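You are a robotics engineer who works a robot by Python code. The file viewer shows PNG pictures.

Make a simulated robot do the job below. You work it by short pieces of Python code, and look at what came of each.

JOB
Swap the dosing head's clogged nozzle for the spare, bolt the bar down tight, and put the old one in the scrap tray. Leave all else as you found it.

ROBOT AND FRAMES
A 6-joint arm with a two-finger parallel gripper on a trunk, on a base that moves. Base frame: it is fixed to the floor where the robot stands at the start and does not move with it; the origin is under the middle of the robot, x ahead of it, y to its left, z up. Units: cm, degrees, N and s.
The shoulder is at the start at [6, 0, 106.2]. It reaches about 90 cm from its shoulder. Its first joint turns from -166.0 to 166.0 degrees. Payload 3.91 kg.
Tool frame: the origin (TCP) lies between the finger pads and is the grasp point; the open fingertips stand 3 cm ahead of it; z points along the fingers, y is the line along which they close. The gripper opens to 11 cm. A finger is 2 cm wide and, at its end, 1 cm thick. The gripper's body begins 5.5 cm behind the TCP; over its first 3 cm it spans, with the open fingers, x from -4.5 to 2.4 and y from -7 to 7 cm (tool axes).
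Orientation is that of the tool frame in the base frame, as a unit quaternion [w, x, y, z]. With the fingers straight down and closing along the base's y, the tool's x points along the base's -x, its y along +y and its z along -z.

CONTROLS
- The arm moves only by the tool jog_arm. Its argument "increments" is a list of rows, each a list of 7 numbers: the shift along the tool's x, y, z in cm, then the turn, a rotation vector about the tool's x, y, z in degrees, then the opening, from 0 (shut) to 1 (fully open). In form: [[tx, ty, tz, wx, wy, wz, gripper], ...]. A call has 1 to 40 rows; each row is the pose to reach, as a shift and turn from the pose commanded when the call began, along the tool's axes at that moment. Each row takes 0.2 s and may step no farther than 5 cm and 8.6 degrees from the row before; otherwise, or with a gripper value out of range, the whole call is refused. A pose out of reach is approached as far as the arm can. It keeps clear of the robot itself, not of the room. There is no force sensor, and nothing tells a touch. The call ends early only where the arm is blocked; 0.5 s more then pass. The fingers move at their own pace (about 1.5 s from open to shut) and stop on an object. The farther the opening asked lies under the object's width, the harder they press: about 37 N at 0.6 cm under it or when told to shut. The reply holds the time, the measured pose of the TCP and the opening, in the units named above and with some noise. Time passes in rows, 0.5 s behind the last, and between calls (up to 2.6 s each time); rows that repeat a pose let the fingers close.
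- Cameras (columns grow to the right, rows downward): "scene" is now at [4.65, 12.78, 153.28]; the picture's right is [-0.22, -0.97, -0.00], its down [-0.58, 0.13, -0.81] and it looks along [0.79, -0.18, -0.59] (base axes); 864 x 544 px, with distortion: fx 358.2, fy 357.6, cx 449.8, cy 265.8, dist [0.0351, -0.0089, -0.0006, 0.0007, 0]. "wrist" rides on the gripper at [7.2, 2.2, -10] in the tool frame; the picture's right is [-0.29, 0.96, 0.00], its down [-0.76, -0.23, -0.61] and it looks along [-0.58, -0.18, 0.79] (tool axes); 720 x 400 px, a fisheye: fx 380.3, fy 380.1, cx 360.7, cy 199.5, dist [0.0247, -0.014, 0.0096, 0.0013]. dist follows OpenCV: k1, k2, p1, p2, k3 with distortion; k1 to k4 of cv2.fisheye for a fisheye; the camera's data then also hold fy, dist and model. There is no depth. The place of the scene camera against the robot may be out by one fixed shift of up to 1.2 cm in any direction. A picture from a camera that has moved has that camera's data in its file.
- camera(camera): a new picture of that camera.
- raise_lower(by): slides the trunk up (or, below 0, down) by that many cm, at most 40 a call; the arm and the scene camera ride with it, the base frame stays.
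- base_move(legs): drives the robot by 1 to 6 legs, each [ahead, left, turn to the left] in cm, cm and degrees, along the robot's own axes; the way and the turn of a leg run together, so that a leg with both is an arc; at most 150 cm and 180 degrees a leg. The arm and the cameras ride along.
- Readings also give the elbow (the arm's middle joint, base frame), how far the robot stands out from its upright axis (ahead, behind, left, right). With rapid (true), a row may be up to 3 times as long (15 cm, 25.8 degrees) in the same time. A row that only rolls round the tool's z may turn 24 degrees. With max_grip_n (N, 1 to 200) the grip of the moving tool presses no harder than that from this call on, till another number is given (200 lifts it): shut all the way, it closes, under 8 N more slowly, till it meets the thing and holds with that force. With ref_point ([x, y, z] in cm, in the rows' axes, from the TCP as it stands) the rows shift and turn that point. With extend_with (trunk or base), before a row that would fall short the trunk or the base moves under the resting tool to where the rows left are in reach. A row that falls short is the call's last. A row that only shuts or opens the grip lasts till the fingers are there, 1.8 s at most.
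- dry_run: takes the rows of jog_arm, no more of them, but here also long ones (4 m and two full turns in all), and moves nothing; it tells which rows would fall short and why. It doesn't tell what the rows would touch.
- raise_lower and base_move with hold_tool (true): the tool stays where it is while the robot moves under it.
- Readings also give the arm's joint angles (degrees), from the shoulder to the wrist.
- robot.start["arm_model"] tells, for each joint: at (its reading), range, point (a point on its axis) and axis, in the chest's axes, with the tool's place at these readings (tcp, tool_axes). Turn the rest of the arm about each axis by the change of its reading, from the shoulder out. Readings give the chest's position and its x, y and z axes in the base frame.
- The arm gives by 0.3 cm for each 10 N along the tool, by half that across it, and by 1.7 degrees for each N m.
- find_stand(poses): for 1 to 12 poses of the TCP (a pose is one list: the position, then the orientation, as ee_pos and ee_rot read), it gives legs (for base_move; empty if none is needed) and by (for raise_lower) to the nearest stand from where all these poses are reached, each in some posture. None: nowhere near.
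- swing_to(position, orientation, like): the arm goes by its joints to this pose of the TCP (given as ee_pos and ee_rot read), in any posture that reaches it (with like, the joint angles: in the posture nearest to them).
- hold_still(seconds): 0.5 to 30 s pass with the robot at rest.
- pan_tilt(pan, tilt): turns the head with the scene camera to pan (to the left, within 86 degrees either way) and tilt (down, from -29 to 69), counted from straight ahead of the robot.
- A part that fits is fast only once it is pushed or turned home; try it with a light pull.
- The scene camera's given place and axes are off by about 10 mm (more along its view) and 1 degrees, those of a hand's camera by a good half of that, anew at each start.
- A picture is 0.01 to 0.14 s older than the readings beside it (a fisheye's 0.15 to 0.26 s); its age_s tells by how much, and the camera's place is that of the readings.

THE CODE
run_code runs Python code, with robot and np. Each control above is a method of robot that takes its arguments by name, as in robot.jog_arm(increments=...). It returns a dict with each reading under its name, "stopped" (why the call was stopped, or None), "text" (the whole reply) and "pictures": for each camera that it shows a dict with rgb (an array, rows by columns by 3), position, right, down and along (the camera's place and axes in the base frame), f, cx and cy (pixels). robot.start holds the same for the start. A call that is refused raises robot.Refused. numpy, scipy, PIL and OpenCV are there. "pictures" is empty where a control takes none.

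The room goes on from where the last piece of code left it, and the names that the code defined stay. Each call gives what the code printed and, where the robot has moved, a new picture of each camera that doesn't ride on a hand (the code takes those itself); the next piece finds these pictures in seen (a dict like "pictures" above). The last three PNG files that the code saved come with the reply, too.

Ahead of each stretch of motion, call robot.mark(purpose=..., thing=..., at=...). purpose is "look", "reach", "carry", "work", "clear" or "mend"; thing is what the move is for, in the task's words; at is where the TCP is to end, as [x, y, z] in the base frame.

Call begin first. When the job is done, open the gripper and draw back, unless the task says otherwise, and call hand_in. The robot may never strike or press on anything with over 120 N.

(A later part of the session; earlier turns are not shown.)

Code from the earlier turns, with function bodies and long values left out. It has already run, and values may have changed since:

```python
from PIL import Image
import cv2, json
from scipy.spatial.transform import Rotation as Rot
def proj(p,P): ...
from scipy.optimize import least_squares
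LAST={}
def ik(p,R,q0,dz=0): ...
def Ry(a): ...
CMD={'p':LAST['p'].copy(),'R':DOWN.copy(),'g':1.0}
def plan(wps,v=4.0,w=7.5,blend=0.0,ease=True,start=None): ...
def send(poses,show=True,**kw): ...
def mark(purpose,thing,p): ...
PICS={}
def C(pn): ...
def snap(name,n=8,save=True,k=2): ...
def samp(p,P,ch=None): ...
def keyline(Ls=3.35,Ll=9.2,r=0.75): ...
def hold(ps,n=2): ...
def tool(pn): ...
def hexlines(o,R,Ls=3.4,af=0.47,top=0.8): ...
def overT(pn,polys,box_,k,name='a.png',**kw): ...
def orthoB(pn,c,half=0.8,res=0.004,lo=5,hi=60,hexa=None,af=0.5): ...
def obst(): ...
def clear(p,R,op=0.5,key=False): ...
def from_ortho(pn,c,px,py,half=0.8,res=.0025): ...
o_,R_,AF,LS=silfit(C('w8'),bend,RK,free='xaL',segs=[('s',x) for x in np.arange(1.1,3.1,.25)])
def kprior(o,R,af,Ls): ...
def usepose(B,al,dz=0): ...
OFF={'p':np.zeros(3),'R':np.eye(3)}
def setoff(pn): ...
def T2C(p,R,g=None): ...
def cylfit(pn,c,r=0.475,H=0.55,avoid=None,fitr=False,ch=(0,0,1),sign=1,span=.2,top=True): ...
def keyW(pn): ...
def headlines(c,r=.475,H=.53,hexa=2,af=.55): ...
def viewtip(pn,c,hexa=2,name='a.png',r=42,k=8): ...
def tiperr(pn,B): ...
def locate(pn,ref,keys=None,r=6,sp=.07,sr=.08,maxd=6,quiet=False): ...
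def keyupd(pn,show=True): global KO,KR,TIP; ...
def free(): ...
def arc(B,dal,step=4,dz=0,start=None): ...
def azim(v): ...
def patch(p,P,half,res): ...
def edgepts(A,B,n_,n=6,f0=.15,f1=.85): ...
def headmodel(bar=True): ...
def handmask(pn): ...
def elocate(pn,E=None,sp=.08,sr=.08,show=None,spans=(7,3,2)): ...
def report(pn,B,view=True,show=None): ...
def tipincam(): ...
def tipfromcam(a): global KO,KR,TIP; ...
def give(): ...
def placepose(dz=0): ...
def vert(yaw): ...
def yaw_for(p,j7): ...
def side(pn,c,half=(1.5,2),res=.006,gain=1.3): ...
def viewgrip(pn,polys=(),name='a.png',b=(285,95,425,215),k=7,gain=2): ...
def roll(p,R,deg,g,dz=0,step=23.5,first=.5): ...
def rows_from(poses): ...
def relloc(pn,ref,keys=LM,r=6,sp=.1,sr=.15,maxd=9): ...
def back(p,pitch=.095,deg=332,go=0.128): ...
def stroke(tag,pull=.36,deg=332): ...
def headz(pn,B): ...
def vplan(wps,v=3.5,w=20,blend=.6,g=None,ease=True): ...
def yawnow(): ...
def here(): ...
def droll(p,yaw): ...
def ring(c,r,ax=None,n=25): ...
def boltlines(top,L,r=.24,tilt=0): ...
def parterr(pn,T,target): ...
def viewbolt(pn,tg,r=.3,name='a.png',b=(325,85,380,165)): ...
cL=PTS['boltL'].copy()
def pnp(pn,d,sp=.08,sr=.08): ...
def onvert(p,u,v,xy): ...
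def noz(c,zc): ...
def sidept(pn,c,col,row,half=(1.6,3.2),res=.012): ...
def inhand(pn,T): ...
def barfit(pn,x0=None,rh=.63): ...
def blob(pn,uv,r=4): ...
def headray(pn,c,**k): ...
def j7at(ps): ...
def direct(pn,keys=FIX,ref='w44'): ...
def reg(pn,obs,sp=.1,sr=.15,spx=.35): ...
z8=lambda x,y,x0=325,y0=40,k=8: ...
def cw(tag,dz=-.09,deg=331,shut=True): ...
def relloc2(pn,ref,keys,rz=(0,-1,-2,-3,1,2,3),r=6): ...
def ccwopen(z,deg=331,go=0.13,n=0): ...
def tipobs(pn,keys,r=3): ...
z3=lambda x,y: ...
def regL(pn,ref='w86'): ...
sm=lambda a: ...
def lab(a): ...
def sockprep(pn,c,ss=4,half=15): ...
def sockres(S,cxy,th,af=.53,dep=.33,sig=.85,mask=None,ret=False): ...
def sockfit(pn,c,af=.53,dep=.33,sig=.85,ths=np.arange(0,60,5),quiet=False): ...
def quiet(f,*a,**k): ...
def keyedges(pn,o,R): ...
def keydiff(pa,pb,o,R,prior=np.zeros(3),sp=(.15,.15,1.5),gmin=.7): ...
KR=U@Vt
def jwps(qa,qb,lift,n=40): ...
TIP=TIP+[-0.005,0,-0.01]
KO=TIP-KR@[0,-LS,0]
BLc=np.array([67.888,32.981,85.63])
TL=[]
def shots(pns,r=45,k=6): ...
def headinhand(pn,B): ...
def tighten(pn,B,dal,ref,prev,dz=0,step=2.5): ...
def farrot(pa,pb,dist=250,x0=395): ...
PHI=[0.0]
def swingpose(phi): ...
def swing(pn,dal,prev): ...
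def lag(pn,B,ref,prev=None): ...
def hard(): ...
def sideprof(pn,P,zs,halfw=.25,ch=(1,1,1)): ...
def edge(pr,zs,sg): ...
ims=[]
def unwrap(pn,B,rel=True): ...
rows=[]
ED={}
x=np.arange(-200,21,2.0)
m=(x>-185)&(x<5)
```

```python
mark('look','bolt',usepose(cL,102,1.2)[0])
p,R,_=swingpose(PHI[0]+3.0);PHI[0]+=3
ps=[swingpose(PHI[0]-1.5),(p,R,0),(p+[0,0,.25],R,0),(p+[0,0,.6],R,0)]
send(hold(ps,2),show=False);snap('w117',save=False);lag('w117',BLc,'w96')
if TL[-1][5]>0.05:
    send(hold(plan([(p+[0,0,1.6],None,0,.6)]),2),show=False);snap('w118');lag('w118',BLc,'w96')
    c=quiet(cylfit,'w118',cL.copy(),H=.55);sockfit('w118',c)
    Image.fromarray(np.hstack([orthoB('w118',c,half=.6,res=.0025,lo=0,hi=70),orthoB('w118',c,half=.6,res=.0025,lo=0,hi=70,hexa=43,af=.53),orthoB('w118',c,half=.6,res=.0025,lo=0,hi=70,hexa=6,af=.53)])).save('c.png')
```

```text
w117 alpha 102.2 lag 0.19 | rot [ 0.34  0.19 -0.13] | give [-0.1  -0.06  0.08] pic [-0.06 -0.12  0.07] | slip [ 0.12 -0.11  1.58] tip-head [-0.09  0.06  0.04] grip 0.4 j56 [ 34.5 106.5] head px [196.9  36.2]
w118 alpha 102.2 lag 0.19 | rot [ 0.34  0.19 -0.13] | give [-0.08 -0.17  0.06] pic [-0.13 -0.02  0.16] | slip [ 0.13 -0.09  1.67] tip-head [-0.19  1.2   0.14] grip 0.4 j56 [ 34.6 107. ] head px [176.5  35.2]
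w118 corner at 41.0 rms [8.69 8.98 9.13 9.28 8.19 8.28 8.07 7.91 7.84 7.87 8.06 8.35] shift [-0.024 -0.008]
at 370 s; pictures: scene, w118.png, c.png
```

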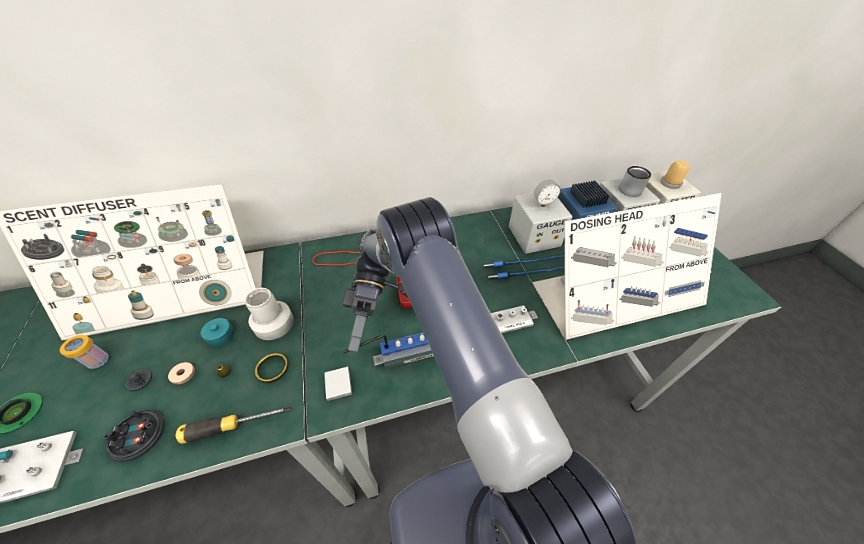

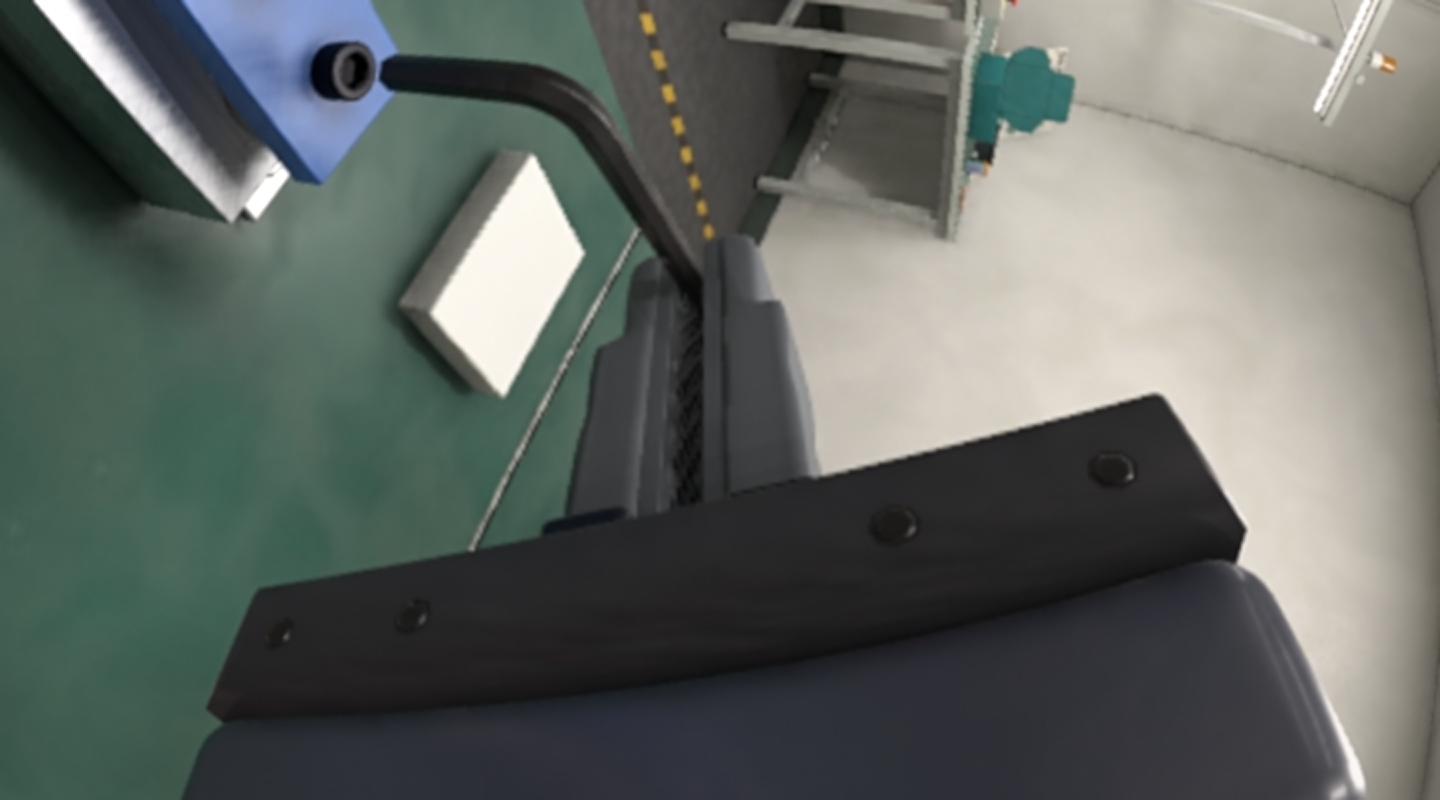

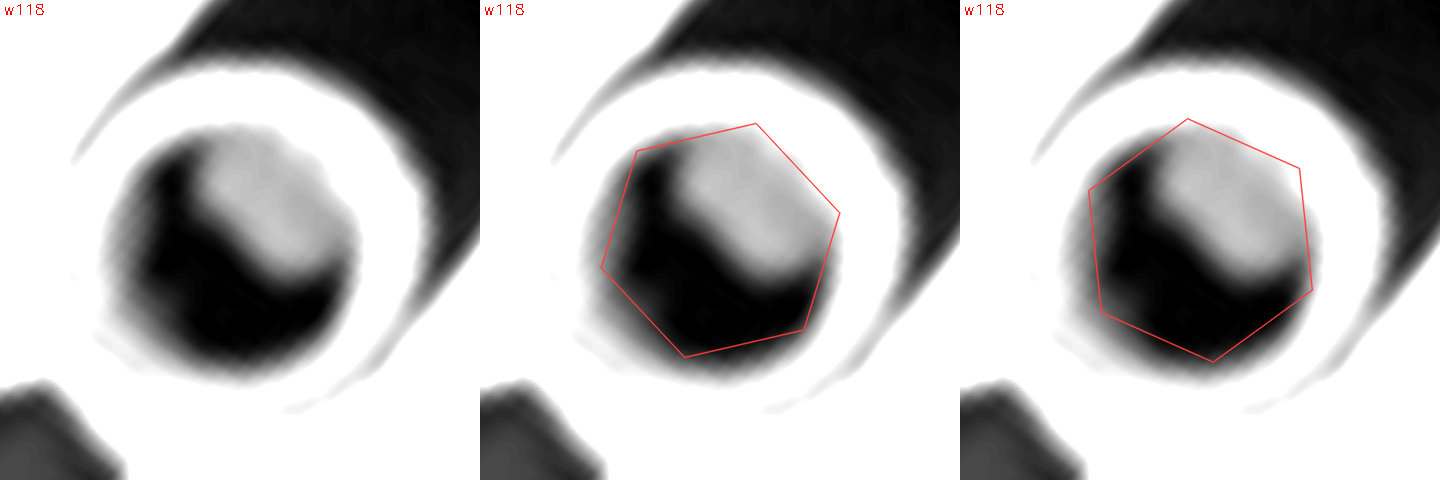

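```python
def bandH(pn,B):
    """height of the head's visible side: near lower rim against near upper rim"""
    p=C(pn);c=headinhand(pn,B);v=p['position']-c;a0=np.arctan2(v[1],v[0]);zs=np.linspace(-.2,.2,81);lo=[];hi=[]
    for a in a0+np.radians(np.arange(-36,37,6)):
        P=c+.475*np.array([np.cos(a),np.sin(a),0])
        pr=samp(p,P-[0,0,.55]+np.outer(zs,[0,0,1]),(0,0,1));m=(pr[:12].mean()+pr[-12:].mean())/2;i=np.argmax(pr<m);lo.append(zs[i-1]+(m-pr[i-1])/(pr[i]-pr[i-1])*.005)
        z2=zs*.55;pr=samp(p,P+np.outer(z2,[0,0,1]),(1,1,0));j=30+pr[30:].argmax();m=(pr[:12].mean()+pr[j])/2;i=np.argmax(pr>m)
        hi.append(z2[i-1]+(m-pr[i-1])/(pr[i]-pr[i-1])*.00275 if pr[j]-pr[:12].mean()>40 else np.nan)
    return .55+np.nanmedian(hi)-np.median(lo),np.sum(~np.isnan(hi))
for pn in['w11','w12','w14','w17','w19','w20','w21','w22','w23']+['w%d'%i for i in range(94,119)]:
    print(pn,'%.0f'%azim(keyW(pn)[1][:,0]),'H %.3f n %d'%bandH(pn,BLc))
```

```text
w11 182 H 0.598 n 13
w12 182 H 0.598 n 13
w14 182 H 0.607 n 10
w17 181 H 0.601 n 9
w19 187 H 0.612 n 6
w20 195 H 0.623 n 6
w21 207 H 0.630 n 5
w22 228 H 0.600 n 4
w23 228 H 0.603 n 13
w94 211 H 0.607 n 13
w95 211 H 0.611 n 6
w96 211 H 0.628 n 5
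w97 205 H 0.629 n 6
w98 202 H 0.625 n 5
w99 198 H 0.626 n 5
w100 193 H 0.617 n 6
w101 188 H 0.617 n 7
w102 183 H 0.602 n 7
w103 179 H 0.603 n 11
w104 173 H 0.597 n 13
w105 167 H 0.596 n 13
w106 162 H 0.596 n 13
w107 157 H 0.596 n 13
w108 151 H 0.593 n 13
w109 145 H 0.597 n 13
w110 139 H 0.594 n 13
w111 133 H 0.600 n 13
w112 127 H 0.603 n 13
w113 121 H 0.595 n 13
w114 114 H 0.593 n 13
w115 107 H 0.599 n 13
w116 100 H 0.604 n 13
w117 102 H 0.601 n 13
w118 102 H 0.607 n 13
at 370 s; pictures: none, as the robot has not moved
```

```python
K94=(KO.copy(),KR.copy(),TIP.copy())
def keyset(pn,ref='w94',base=None,**k):
    global KO,KR,TIP
    o,R,T=base or K94;x=keydiff(ref,pn,o,R,**k);G=o+R@[6.85,0,0];Rd=Ry(x[2]);KO=G+Rd@(o-G)+[x[0],0,x[1]];KR=Rd@R;TIP=KO+KR@[0,-LS,0];print('TIP',TIP.round(3))
keydiff('w94','w117',*K94[:2]);keydiff('w94','w116',*K94[:2]);keyset('w118')
elocate('w118',show='b.png');print('true-cmd',(tool('w118')[0]-CMD['p']).round(3))
e,c=tiperr('w118',cL.copy());K=keyW('w118')[1];print('alpha',azim(K[:,0]),'tilt of short arm',np.degrees(K[:2,1]).round(2))
viewtip('w118',c,44,r=45)
q=LAST['q']
for al in range(100,20,-10):
    p,R=usepose(cL,al,-.3);q,e_=ik(p,R,q);print(al,q.round(0),min(((v[1],k,v[0]) for k,v in clear(p,R,.5).items())))
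```

```text
w94 w117 n 49 dx,dz,turn [-0.128 -0.191 -1.667] sd [0.015 0.028 0.279] res 0.0185 tip moves [-0.064  0.     0.004]
w94 w116 n 50 dx,dz,turn [-0.302 -0.14  -2.803] sd [0.019 0.026 0.302] res 0.0134 tip moves [-0.198  0.     0.189]
w94 w118 n 50 dx,dz,turn [-0.092 -0.165 -1.263] sd [0.016 0.031 0.304] res 0.0169 tip moves [-0.043  0.    -0.017]
TIP [ 6.628 -2.778 -0.077]
w118 edges 35 inl 31 pert [ 0.108 -0.032  0.15   0.015 -0.025 -0.115]
true-cmd [ 0.126 -0.102  0.008]
w118 cyl [67.874 33.031 85.625] r 0.484 n 34 rms 0.006
tip-socket [ 0.212 -0.12   1.223]
alpha 101.20831795851814 tilt of short arm [ 0.47 -0.34]
100 [-13.  80.   0.  50.  35. 105. -79.] (4.3, 'fing', 'bar')
90 [-10.  79.   0.  54.  40. 100. -76.] (4.2, 'fing', 'bar')
80 [ -7.  77.   0.  58.  46.  94. -74.] (3.8, 'cam', 'noz')
70 [ -5.  76.   0.  63.  51.  89. -73.] (3.3, 'cam', 'noz')
60 [ -3.  74.   0.  69.  57.  83. -73.] (3.3, 'cam', 'noz')
50 [ -0.  72.   0.  75.  64.  77. -74.] (3.8, 'cam', 'noz')
40 [  1.  70.   0.  81.  72.  71. -76.] (2.9, 'back', 'bar')
30 [  3.  68.   0.  87.  81.  66. -80.] (1.5, 'back', 'bar')
at 370 s; pictures: b.png, a.png
```

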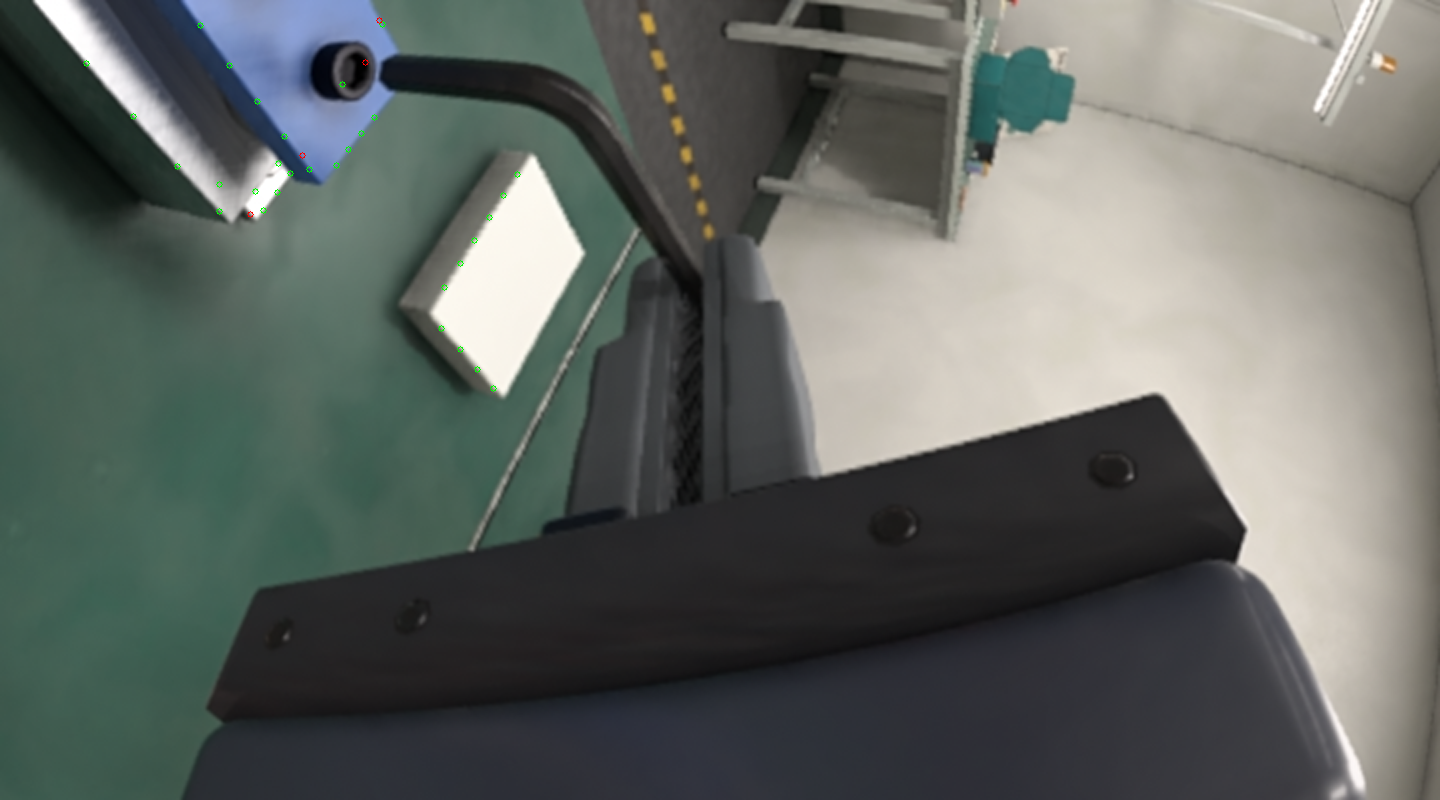

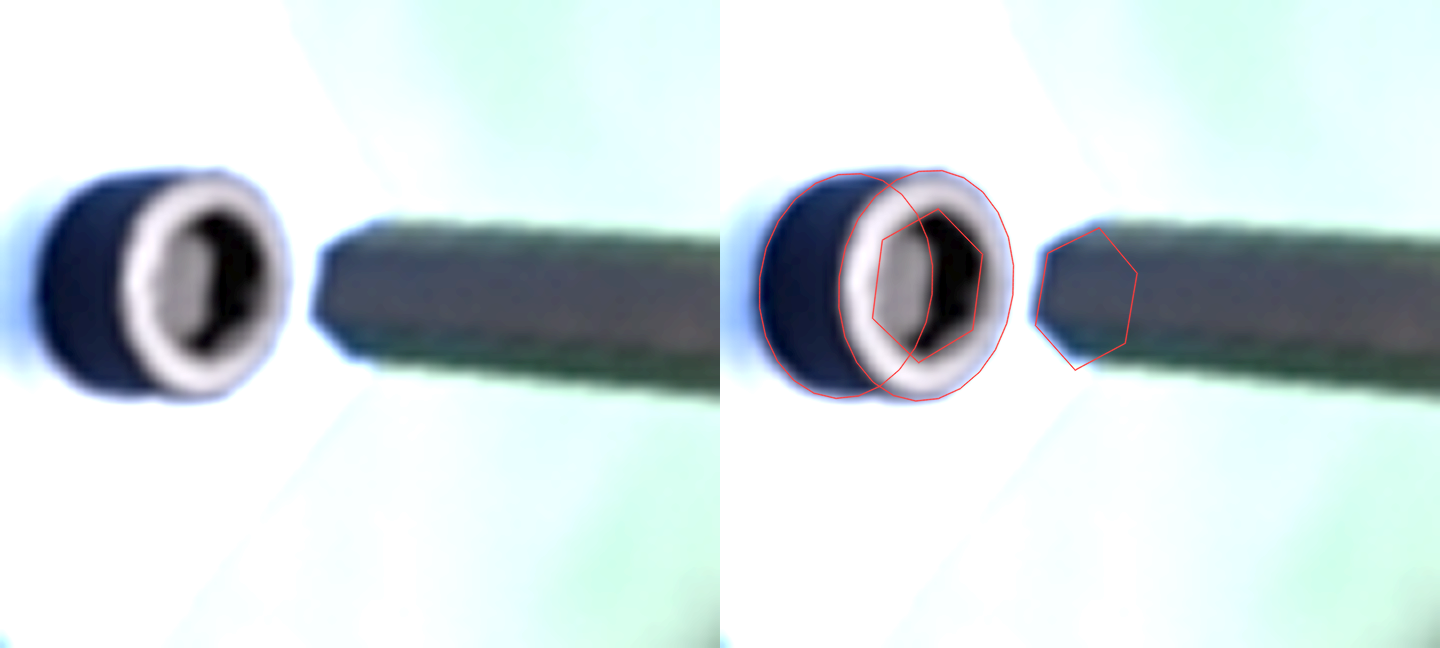

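```python
def keydiff6(pa,pb,o,R,sp=(.15,.025,.15,1.0,2.0,1.0),gmin=.7,show=True):
    Ea=keyedges(pa,o,R);G=o+R@[6.85,0,0];x=np.zeros(6)
    for it in range(3):
        Rd=Rot.from_rotvec(np.radians(x[3:])).as_matrix();Eb=keyedges(pb,G+Rd@(o-G)+x[:3],Rd@R);A=[];b=[]
        for (P,N,ta,ga),(_,_,tb,gb) in zip(Ea,Eb):
            if min(ga,gb)>gmin: A.append(np.r_[N,np.radians(1)*np.cross(P-G,N)]);b.append(tb-ta)
        A=np.array(A);b=np.array(b);s=least_squares(lambda d:np.r_[(A@d-b)/.012,(x+d)/sp],np.zeros(6),loss='soft_l1');x=x+s.x
    Rd=Rot.from_rotvec(np.radians(x[3:])).as_matrix();o2=G+Rd@(o-G)+x[:3];R2=Rd@R
    if show: print(pa,pb,'n',len(b),'shift',x[:3].round(3),'turn tool',x[3:].round(2),'turn (a,up,n)',(R.T@x[3:]).round(2),'res',np.median(np.abs(A@s.x-b)).round(4),'tip moves (a,up,n)',(R.T@(o2+R2@[0,-LS,0]-o-R@[0,-LS,0])).round(3))
    return o2,R2
for pn in['w95','w96','w97','w98','w100','w102','w104','w107','w110','w113','w116','w117','w118']: keydiff6('w94',pn,*K94[:2])
ims=[]
for pn in('w94','w118'):
    ims.append(overT(pn,[keyline(3.3)@K94[1].T+K94[0]]+hexlines(*K94[:2],3.3)[:1],(175,10,400,190),4,None,gain=1.6,gamma=.8))
Image.fromarray(np.hstack(ims)).save('a.png')
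```

```text
w94 w95 n 47 shift [ 0.277  0.002 -0.166] turn tool [ 2.15  2.72 -0.4 ] turn (a,up,n) [-2.04  1.92 -2.08] res 0.009 tip moves (a,up,n) [-0.432  0.252  0.336]
w94 w96 n 47 shift [-0.141  0.     0.101] turn tool [-1.13 -1.36  0.12] turn (a,up,n) [ 1.02 -0.92  1.12] res 0.005 tip moves (a,up,n) [ 0.241 -0.135 -0.177]
w94 w97 n 48 shift [-0.195 -0.001  0.227] turn tool [-1.49 -1.88 -0.23] turn (a,up,n) [ 1.14 -1.12  1.8 ] res 0.0138 tip moves (a,up,n) [ 0.396 -0.255 -0.275]
w94 w98 n 49 shift [-0.199 -0.002  0.22 ] turn tool [-1.3  -2.07 -0.55] turn (a,up,n) [ 0.8  -1.2   2.05] res 0.012 tip moves (a,up,n) [ 0.411 -0.281 -0.256]
w94 w100 n 49 shift [-0.212 -0.004  0.193] turn tool [-1.66 -2.   -0.34] turn (a,up,n) [ 1.22 -1.12  2.02] res 0.0102 tip moves (a,up,n) [ 0.405 -0.264 -0.247]
w94 w102 n 50 shift [-0.231 -0.004  0.194] turn tool [-1.8  -2.03 -0.23] turn (a,up,n) [ 1.4  -1.16  2.03] res 0.0089 tip moves (a,up,n) [ 0.423 -0.26  -0.254]
w94 w104 n 40 shift [-0.22  -0.003  0.107] turn tool [-1.28 -1.73  0.1 ] turn (a,up,n) [ 1.14 -1.18  1.4 ] res 0.0112 tip moves (a,up,n) [ 0.327 -0.151 -0.182]
w94 w107 n 43 shift [-0.21   0.003  0.179] turn tool [-1.56 -1.34 -0.13] turn (a,up,n) [ 1.24 -0.67  1.5 ] res 0.0107 tip moves (a,up,n) [ 0.363 -0.192 -0.188]
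w94 w110 n 48 shift [-0.219 -0.005  0.122] turn tool [-2.13 -1.32  0.5 ] turn (a,up,n) [ 2.07 -0.76  1.29] res 0.0118 tip moves (a,up,n) [ 0.328 -0.145 -0.197]
w94 w113 n 49 shift [-0.214 -0.012  0.12 ] turn tool [-1.98 -1.25  0.12] turn (a,up,n) [ 1.73 -0.58  1.46] res 0.0171 tip moves (a,up,n) [ 0.333 -0.173 -0.154]
w94 w116 n 49 shift [-0.212 -0.005  0.239] turn tool [-2.03 -1.04 -0.43] turn (a,up,n) [ 1.48 -0.16  1.78] res 0.0135 tip moves (a,up,n) [ 0.414 -0.257 -0.18 ]
w94 w117 n 50 shift [-0.057 -0.014 -0.001] turn tool [-1.6   0.12  0.59] turn (a,up,n) [1.66 0.29 0.25] res 0.0115 tip moves (a,up,n) [ 0.062 -0.024 -0.027]
w94 w118 n 50 shift [-0.021 -0.009  0.036] turn tool [-1.58  0.58  0.61] turn (a,up,n) [ 1.66  0.68 -0.01] res 0.0086 tip moves (a,up,n) [ 0.037 -0.017 -0.026]
at 370 s; pictures: a.png
```

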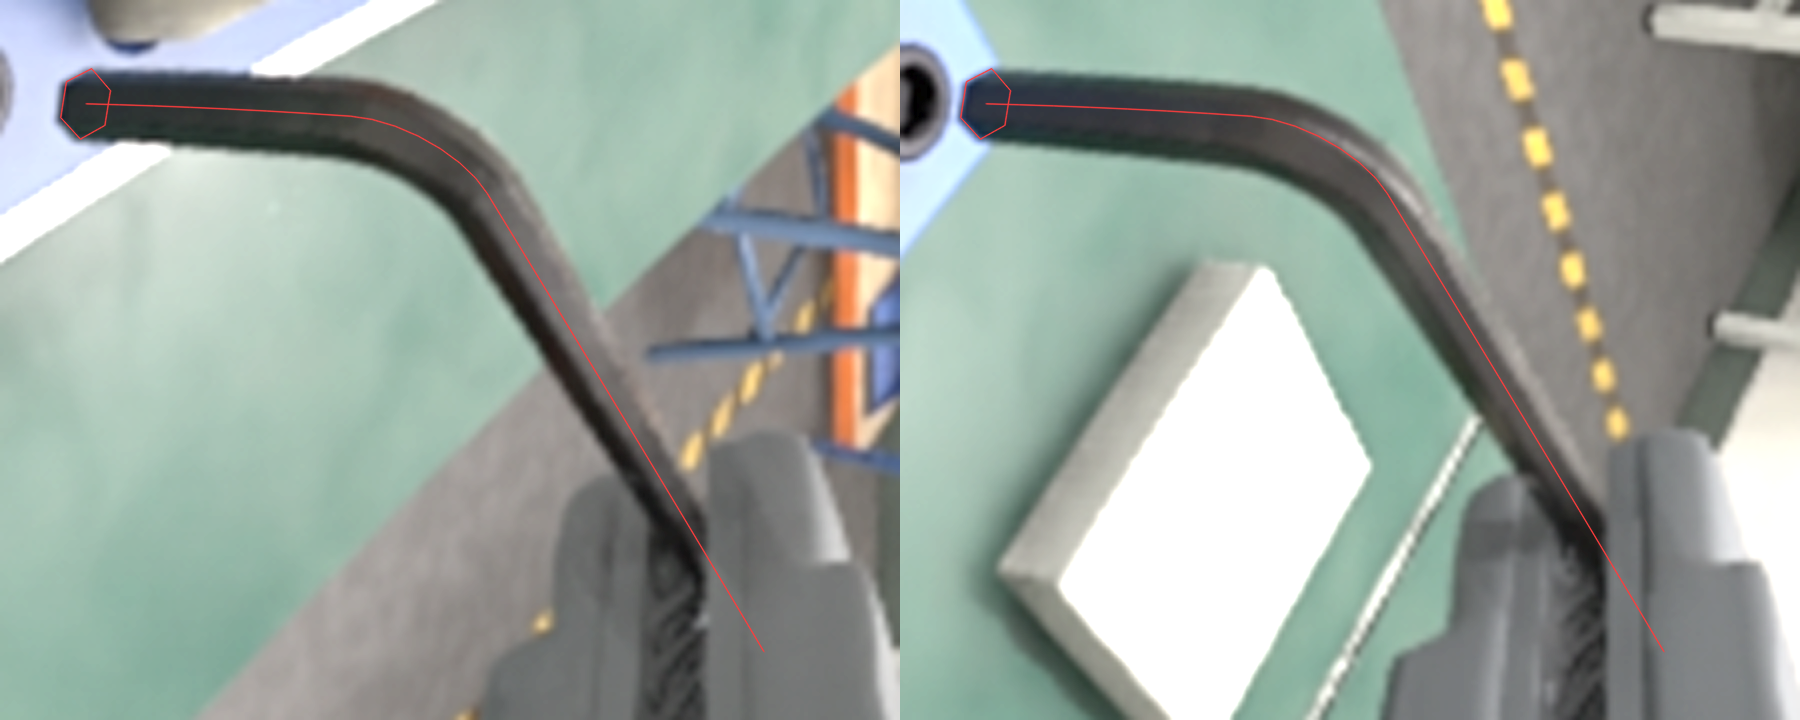

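```python
KO,KR=keydiff6('w94','w118',*K94[:2]);TIP=KO+KR@[0,-LS,0];K118=(KO.copy(),KR.copy(),TIP.copy())
e,c=tiperr('w118',cL.copy());K=keyW('w118')[1];print('alpha',azim(K[:,0]),'tilt',np.degrees(K[:2,1]).round(2))
e7,_=tiperr('w117',cL.copy())
setoff('w118');OFF['p']=OFF['p']*.6+np.array([0.0,0.03,0.0])*.4
p,R,_=T2C(*usepose(np.r_[c[:2],85.63],103.5,0.25));print((p-CMD['p']).round(2),Rot.from_matrix(R@CMD['R'].T).as_rotvec(degrees=True).round(2))
mark('work','bolt',usepose(cL,60,-.3)[0])
send(hold(plan([(p,R,0,.6)]),2));snap('w119',save=False)
elocate('w119');print((tool('w119')[0]-CMD['p']).round(3))
e,c=tiperr('w119',cL.copy());print('alpha',azim(keyW('w119')[1][:,0]))
viewtip('w119',c,44,r=40,k=9)
```

```text
w94 w118 n 50 shift [-0.021 -0.009  0.036] turn tool [-1.58  0.58  0.61] turn (a,up,n) [ 1.66  0.68 -0.01] res 0.0086 tip moves (a,up,n) [ 0.037 -0.017 -0.026]
w118 cyl [67.874 33.031 85.625] r 0.484 n 35 rms 0.006
tip-socket [ 0.153 -0.123  1.188]
alpha 102.98635347643594 tilt [1.95 0.65]
w117 cyl [67.863 33.023 85.625] r 0.487 n 30 rms 0.004
tip-socket [ 0.029 -0.053  0.049]
off [-0.13  0.1  -0.01] [ 0.36 -0.38  0.2 ]
[-0.3   0.05 -0.85] [ 0.66 -1.95  0.51]
t 371.5 p [68.21 38.88 90.11] dp [ 0.13 -0.02 -0.04] dR [-0.11  0.31 -0.1 ] grip 0.4 q [-13.1  79.2   0.   51.6  34.  104.7 -81. ]
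w119 edges 33 inl 30 pert [-0.034 -0.09   0.059  0.004 -0.054 -0.181]
[ 0.101 -0.113  0.018]
w119 cyl [67.884 33.029 85.625] r 0.477 n 29 rms 0.008
tip-socket [ 0.016 -0.019  0.242]
alpha 103.41629996508985
at 372 s; pictures: scene, a.png
```

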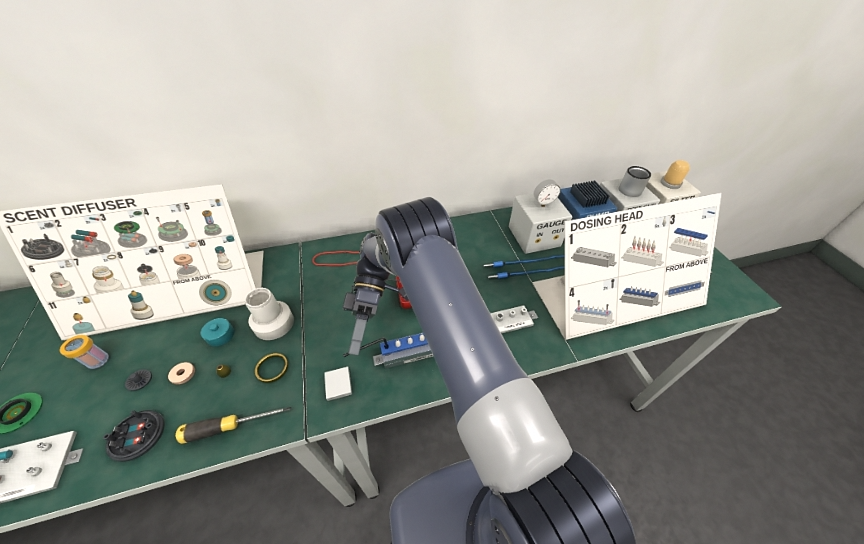

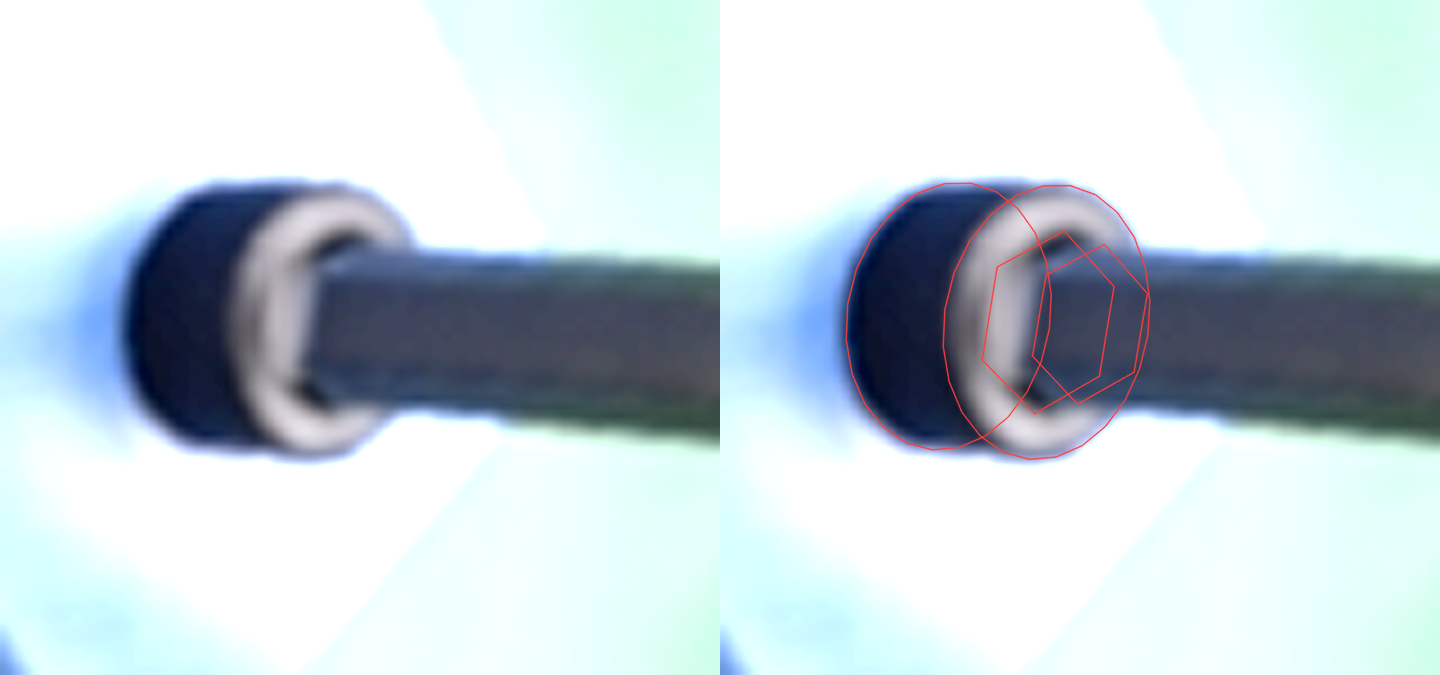

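```python
send(hold(plan([(CMD['p']+[-0.01,0.012,-0.55],None,0,.25)]),2));snap('w120',save=False)
elocate('w120');print((tool('w120')[0]-CMD['p']).round(3))
e,c=tiperr('w120',cL.copy());print('alpha',azim(keyW('w120')[1][:,0]),'head px',proj(C('w120'),c)[0].round(1))
viewtip('w120',c,44,r=40,k=9)
```

```text
t 373.0 p [68.15 38.89 89.6 ] dp [ 0.09 -0.02 -0.  ] dR [-0.33  0.43 -0.07] grip 0.4 q [-13.2  79.9   0.   51.2  33.9 104.4 -81. ]
w120 edges 34 inl 32 pert [ 0.018 -0.094  0.062  0.015 -0.024 -0.175]
[ 0.106 -0.117  0.06 ]
w120 cyl [67.872 33.029 85.625] r 0.484 n 30 rms 0.006
tip-socket [ 0.015 -0.027 -0.244]
alpha 103.45095854874694 head px [202.8  36.2]
at 373 s; pictures: scene, a.png
```

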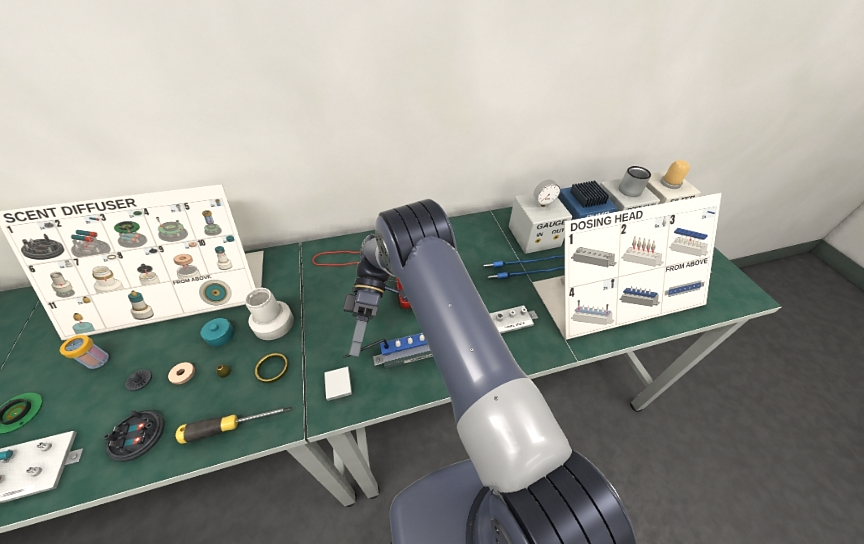

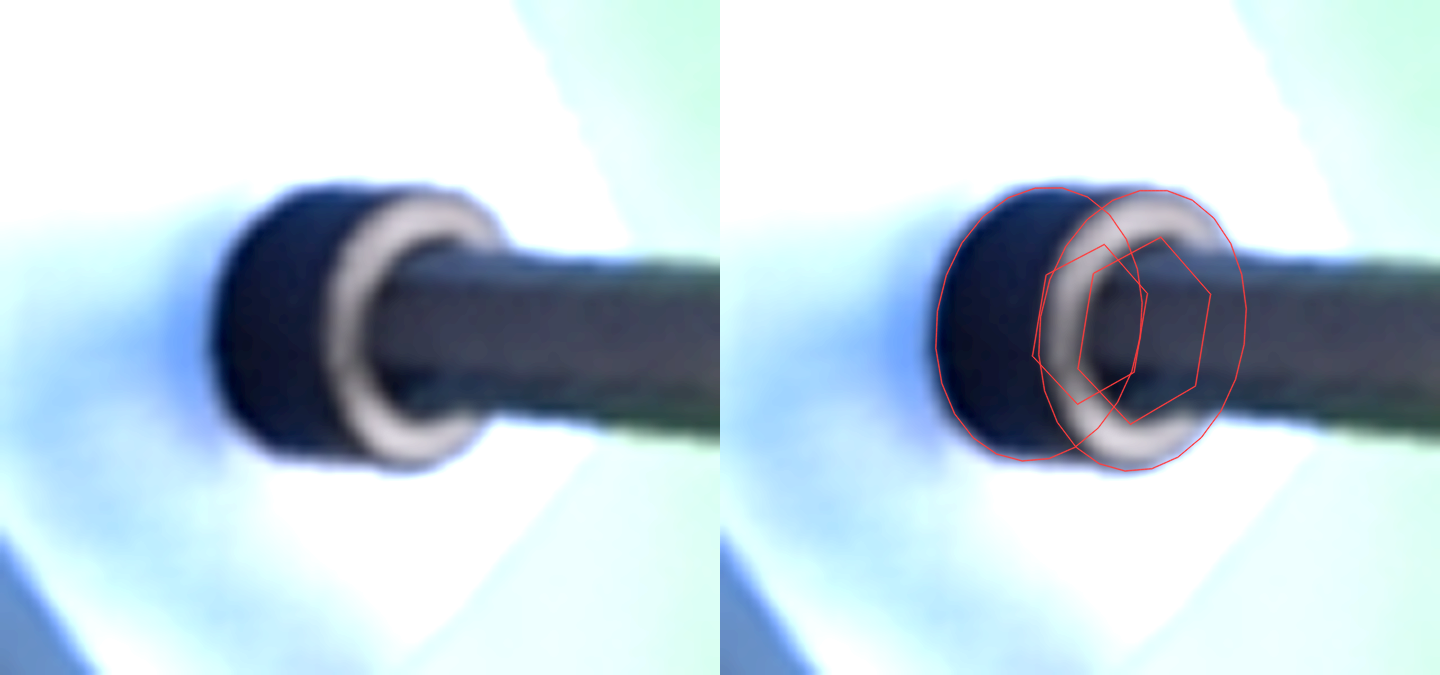

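```python
setoff('w120');BLc=np.r_[c[:2],85.63];OFF['p']=OFF['p']+[0.01,-0.02,0]
def keyshift(ref,pn):
    Ea,Eb=keyedges(ref,KO,KR),keyedges(pn,KO,KR);d=np.array([(Eb[i][2]-Ea[i][2]-Eb[i+1][2]+Ea[i+1][2])/2 for i in range(0,42,2)])
    return np.array([np.median(d[0:3]),np.median(d[4:8]),np.median(d[10:14]),np.median(d[16:21])])
def lag(pn,B,ref,prev=None):
    quiet(elocate,pn);fr=None
    if prev:
        try: fr=farrot(prev,pn)
        except Exception as ex: fr=None
    tp,tR=tool(pn);fp,fR=free();G=KO+KR@[6.6,0,0];K=tR@KR;x=keyshift(ref,pn);c=headinhand(pn,B)
    ac=azim((fR@KR)[:,0]);am=azim((LAST['R']@KR)[:,0]);gv=K.T@(LAST['p']+LAST['R']@G-fp-fR@G);th=K.T@(tp+tR@TIP-c);dl=(am-ac+180)%360-180
    print(pn,'alpha %.1f'%ac,'lag %.2f'%dl,'| rot read',(K.T@Rot.from_matrix(LAST['R']@fR.T).as_rotvec(degrees=True)).round(2),'pic',(K.T@Rot.from_matrix(tR@fR.T).as_rotvec(degrees=True)).round(2),fr,'| give',gv.round(2),'pic',(K.T@(tp+tR@G-fp-fR@G)).round(2),'| key shift',x.round(3),'tip-head',th.round(2),'grip',LAST['grip_width'],'head px',proj(C(pn),c)[0].round(1))
    TL.append((pn,ac,gv[2],dl,np.abs(x).max()*15,th[1]))
def hard(): t=TL[-1];return t[3]>1.15 or t[2]<-.28 or abs(t[4])>2 or t[5]>-.15 or bool(LAST['stopped'])
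tighten('w121',BLc,-8,'w120','w120',dz=-.07)
if not hard(): tighten('w122',BLc,-8,'w120','w121')
shots([t[0] for t in TL[-2:]])
```

```text
off [-0.11  0.12 -0.06] [ 0.32 -0.41  0.25]
w121 alpha 95.5 lag 1.13 | rot read [0.18 1.13 0.5 ] pic [0.01 1.08 0.44] (37, 0.21) | give [ 0.02 -0.01 -0.16] pic [-0.06  0.12 -0.19] | key shift [-0.079 -0.076 -0.067 -0.042] tip-head [-0.03 -0.25 -0.08] grip 0.4 head px [201.4  38.4]
w122 alpha 87.5 lag 1.81 | rot read [0.34 1.81 1.25] pic [0.16 1.95 1.21] (10, 0.22) | give [ 0.08  0.09 -0.61] pic [-0.04  0.11 -0.54] | key shift [ 0.028 -0.179 -0.142 -0.121] tip-head [ 0.03 -0.35 -0.37] grip 0.41 head px [197.7  45.4]
at 376 s; pictures: scene, a.png
```

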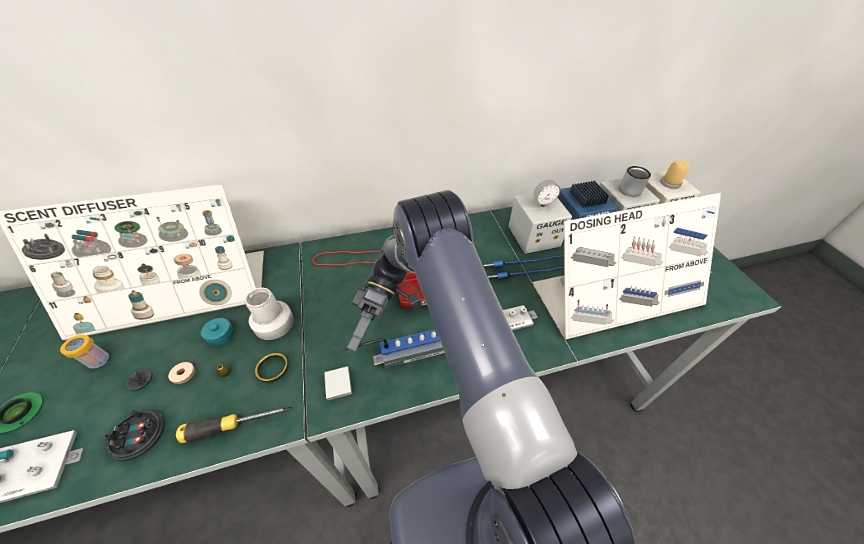

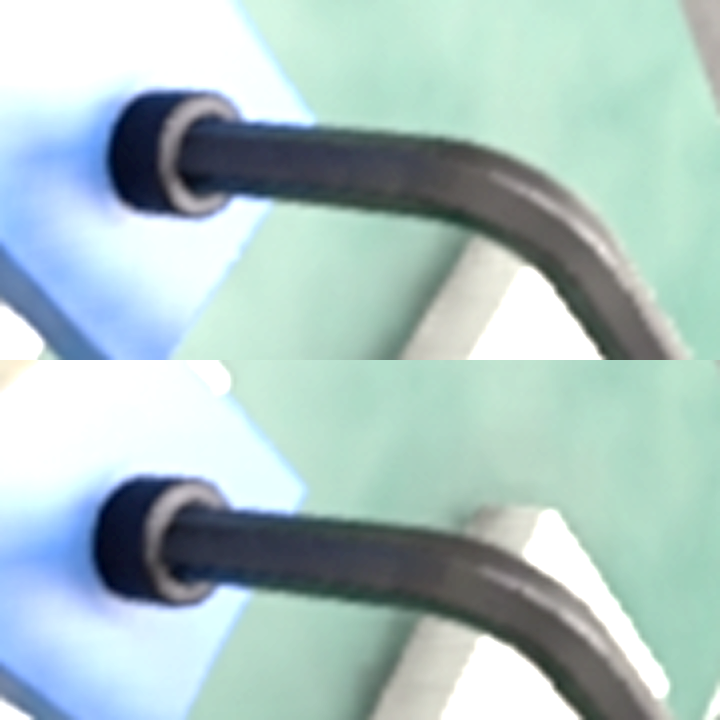

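```python
mark('clear','bolt',usepose(cL,92,2)[0])
tp,tR=tool('w122');ps=arc(BLc,3.0,step=1.5,start=(tp,tR))
# the fingers' pads spring back a little, so keep a part of the sideways offset out
K=tR@KR;ps=[(p+K[:,2]*0.08,R,g) for p,R,g in ps]
send(hold(ps,2),show=False);snap('w123',save=False);lag('w123',BLc,'w120','w122')
shots(['w120','w122','w123'])
```

```text
w123 alpha 92.4 lag 0.20 | rot read [-0.27  0.2   0.46] pic [-0.77 -0.28  0.74] (30, 0.36) | give [ 0.01 -0.09 -0.08] pic [ 0.01 -0.   -0.04] | key shift [ 0.    -0.196 -0.116 -0.081] tip-head [ 0.07 -0.43 -0.35] grip 0.42 head px [199.3  44.1]
at 377 s; pictures: scene, a.png
```

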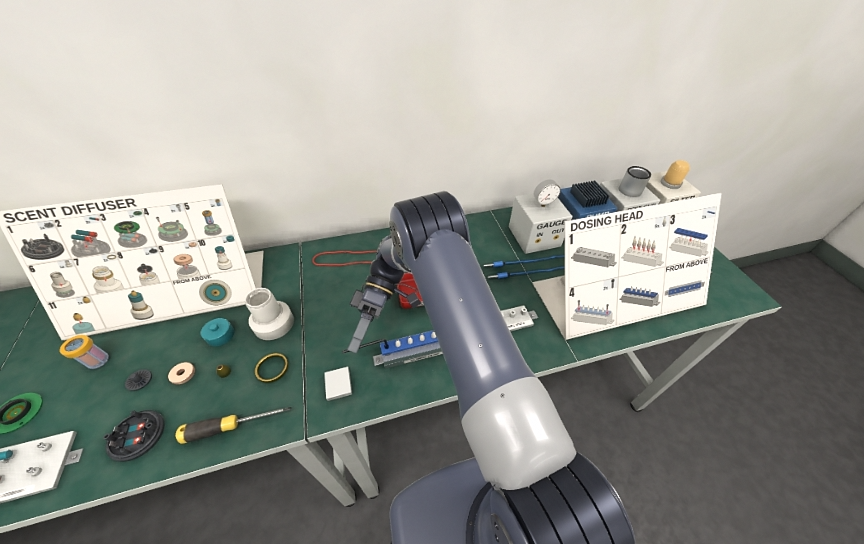

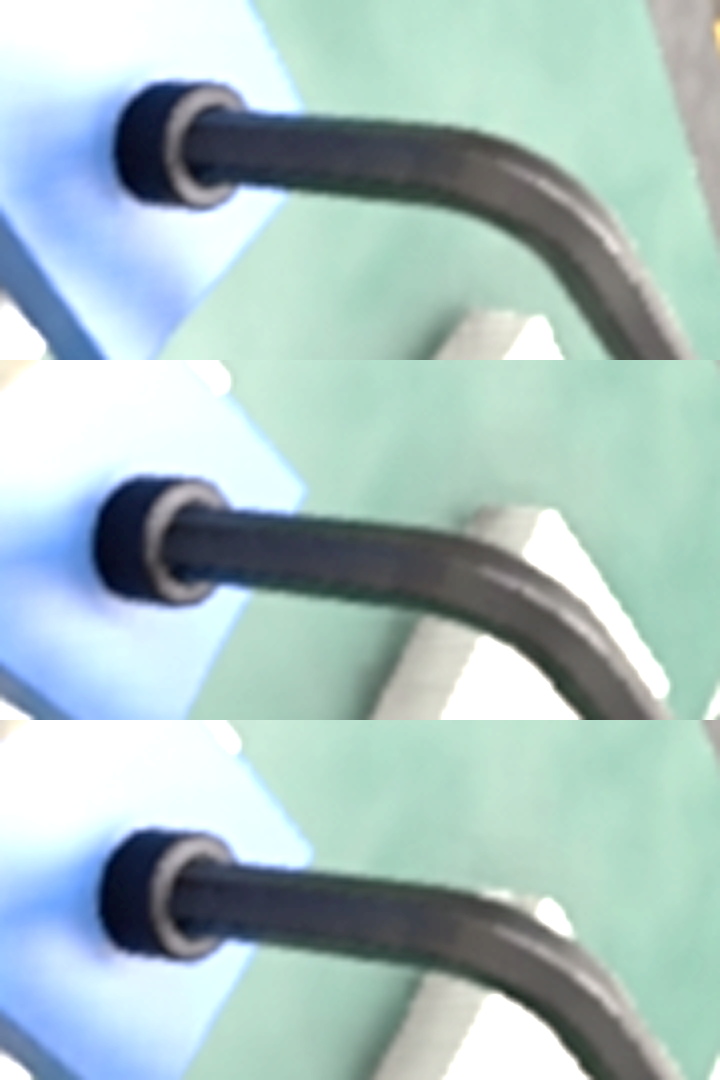

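```python
p=CMD['p'].copy()
send(hold(plan([(p+[0,0,.6],None,0,.35),(p+[0,0,1.8],None,0,.8)]),2));snap('w124')
G=K118[0]+K118[1]@[6.85,0,0];Rd=Ry(3.2);og,Rg=G+Rd@(K118[0]-G),Rd@K118[1]
def keyfit6(pa,oa,Ra,pb,og,Rg,sp=(.1,.025,.1,1.0,1.0,1.0),gmin=.7):
    """key pose in pb, starting from a guess; edge biases are taken from pa, where the pose is known"""
    Ea=keyedges(pa,oa,Ra);G=og+Rg@[6.85,0,0];x=np.zeros(6)
    for it in range(4):
        Rd=Rot.from_rotvec(np.radians(x[3:])).as_matrix();Eb=keyedges(pb,G+Rd@(og-G)+x[:3],Rd@Rg);A=[];b=[]
        for (_,_,ta,ga),(P,N,tb,gb) in zip(Ea,Eb):
            if min(ga,gb)>gmin: A.append(np.r_[N,np.radians(1)*np.cross(P-G,N)]);b.append(tb-ta)
        A=np.array(A);b=np.array(b);s=least_squares(lambda d:np.r_[(A@d-b)/.012,(x+d)/sp],np.zeros(6),loss='soft_l1');x=x+s.x
    Rd=Rot.from_rotvec(np.radians(x[3:])).as_matrix();o2=G+Rd@(og-G)+x[:3];R2=Rd@Rg
    print(pb,'n',len(b),len(Ea),len(Eb),'shift',x[:3].round(3),'turn tool',x[3:].round(2),'res',np.median(np.abs(A@s.x-b)).round(4),'tip vs guess (a,up,n)',(Rg.T@(o2+R2@[0,-LS,0]-og-Rg@[0,-LS,0])).round(3),'TIP',(o2+R2@[0,-LS,0]).round(3))
    return o2,R2
o2,R2=keyfit6('w94',*K94[:2],'w124',og,Rg)
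quiet(elocate,'w123');tp,tR=tool('w123');c=headinhand('w123',BLc);print('in the socket, this tip was at',((tR@R2).T@(tp+tR@(o2+R2@[0,-LS,0])-c)).round(3))
overT('w124',[keyline(3.3)@R2.T+o2]+hexlines(o2,R2,3.3)[:1],(130,10,400,190),5,'a.png',gain=1.6,gamma=.8)
quiet(elocate,'w124');c=quiet(cylfit,'w124',cL.copy(),H=.55);sockfit('w124',c);print(c,'key alpha',azim((tool('w124')[1]@R2)[:,0]))
Image.fromarray(np.hstack([orthoB('w124',c,half=.6,res=.0025,lo=0,hi=70),orthoB('w124',c,half=.6,res=.0025,lo=0,hi=70,hexa=35,af=.53)])).save('c.png')
```

```text
t 378.2 p [68.85 38.63 91.4 ] dp [-0.08 -0.05 -0.02] dR [-0.28  0.21  0.16] grip 0.42 q [ -9.9  75.9   0.   57.2  40.5  99.8 -78.4]
w124 n 50 50 50 shift [0.02  0.012 0.153] turn tool [-0.96  0.15 -0.45] res 0.0078 tip vs guess (a,up,n) [ 0.117 -0.146 -0.077] TIP [ 6.509 -2.863 -0.2  ]
in the socket, this tip was at [ 0.072 -0.338 -0.075]
w124 corner at 6.4 rms [8.71 7.71 8.02 7.98 7.93 7.88 7.88 7.97 8.15 8.33 8.52 8.65] shift [-0.017  0.004]
[67.87807736 33.03549342 85.6250663 ] key alpha 95.98090798802345
at 378 s; pictures: scene, w124.png, a.png, c.png
```

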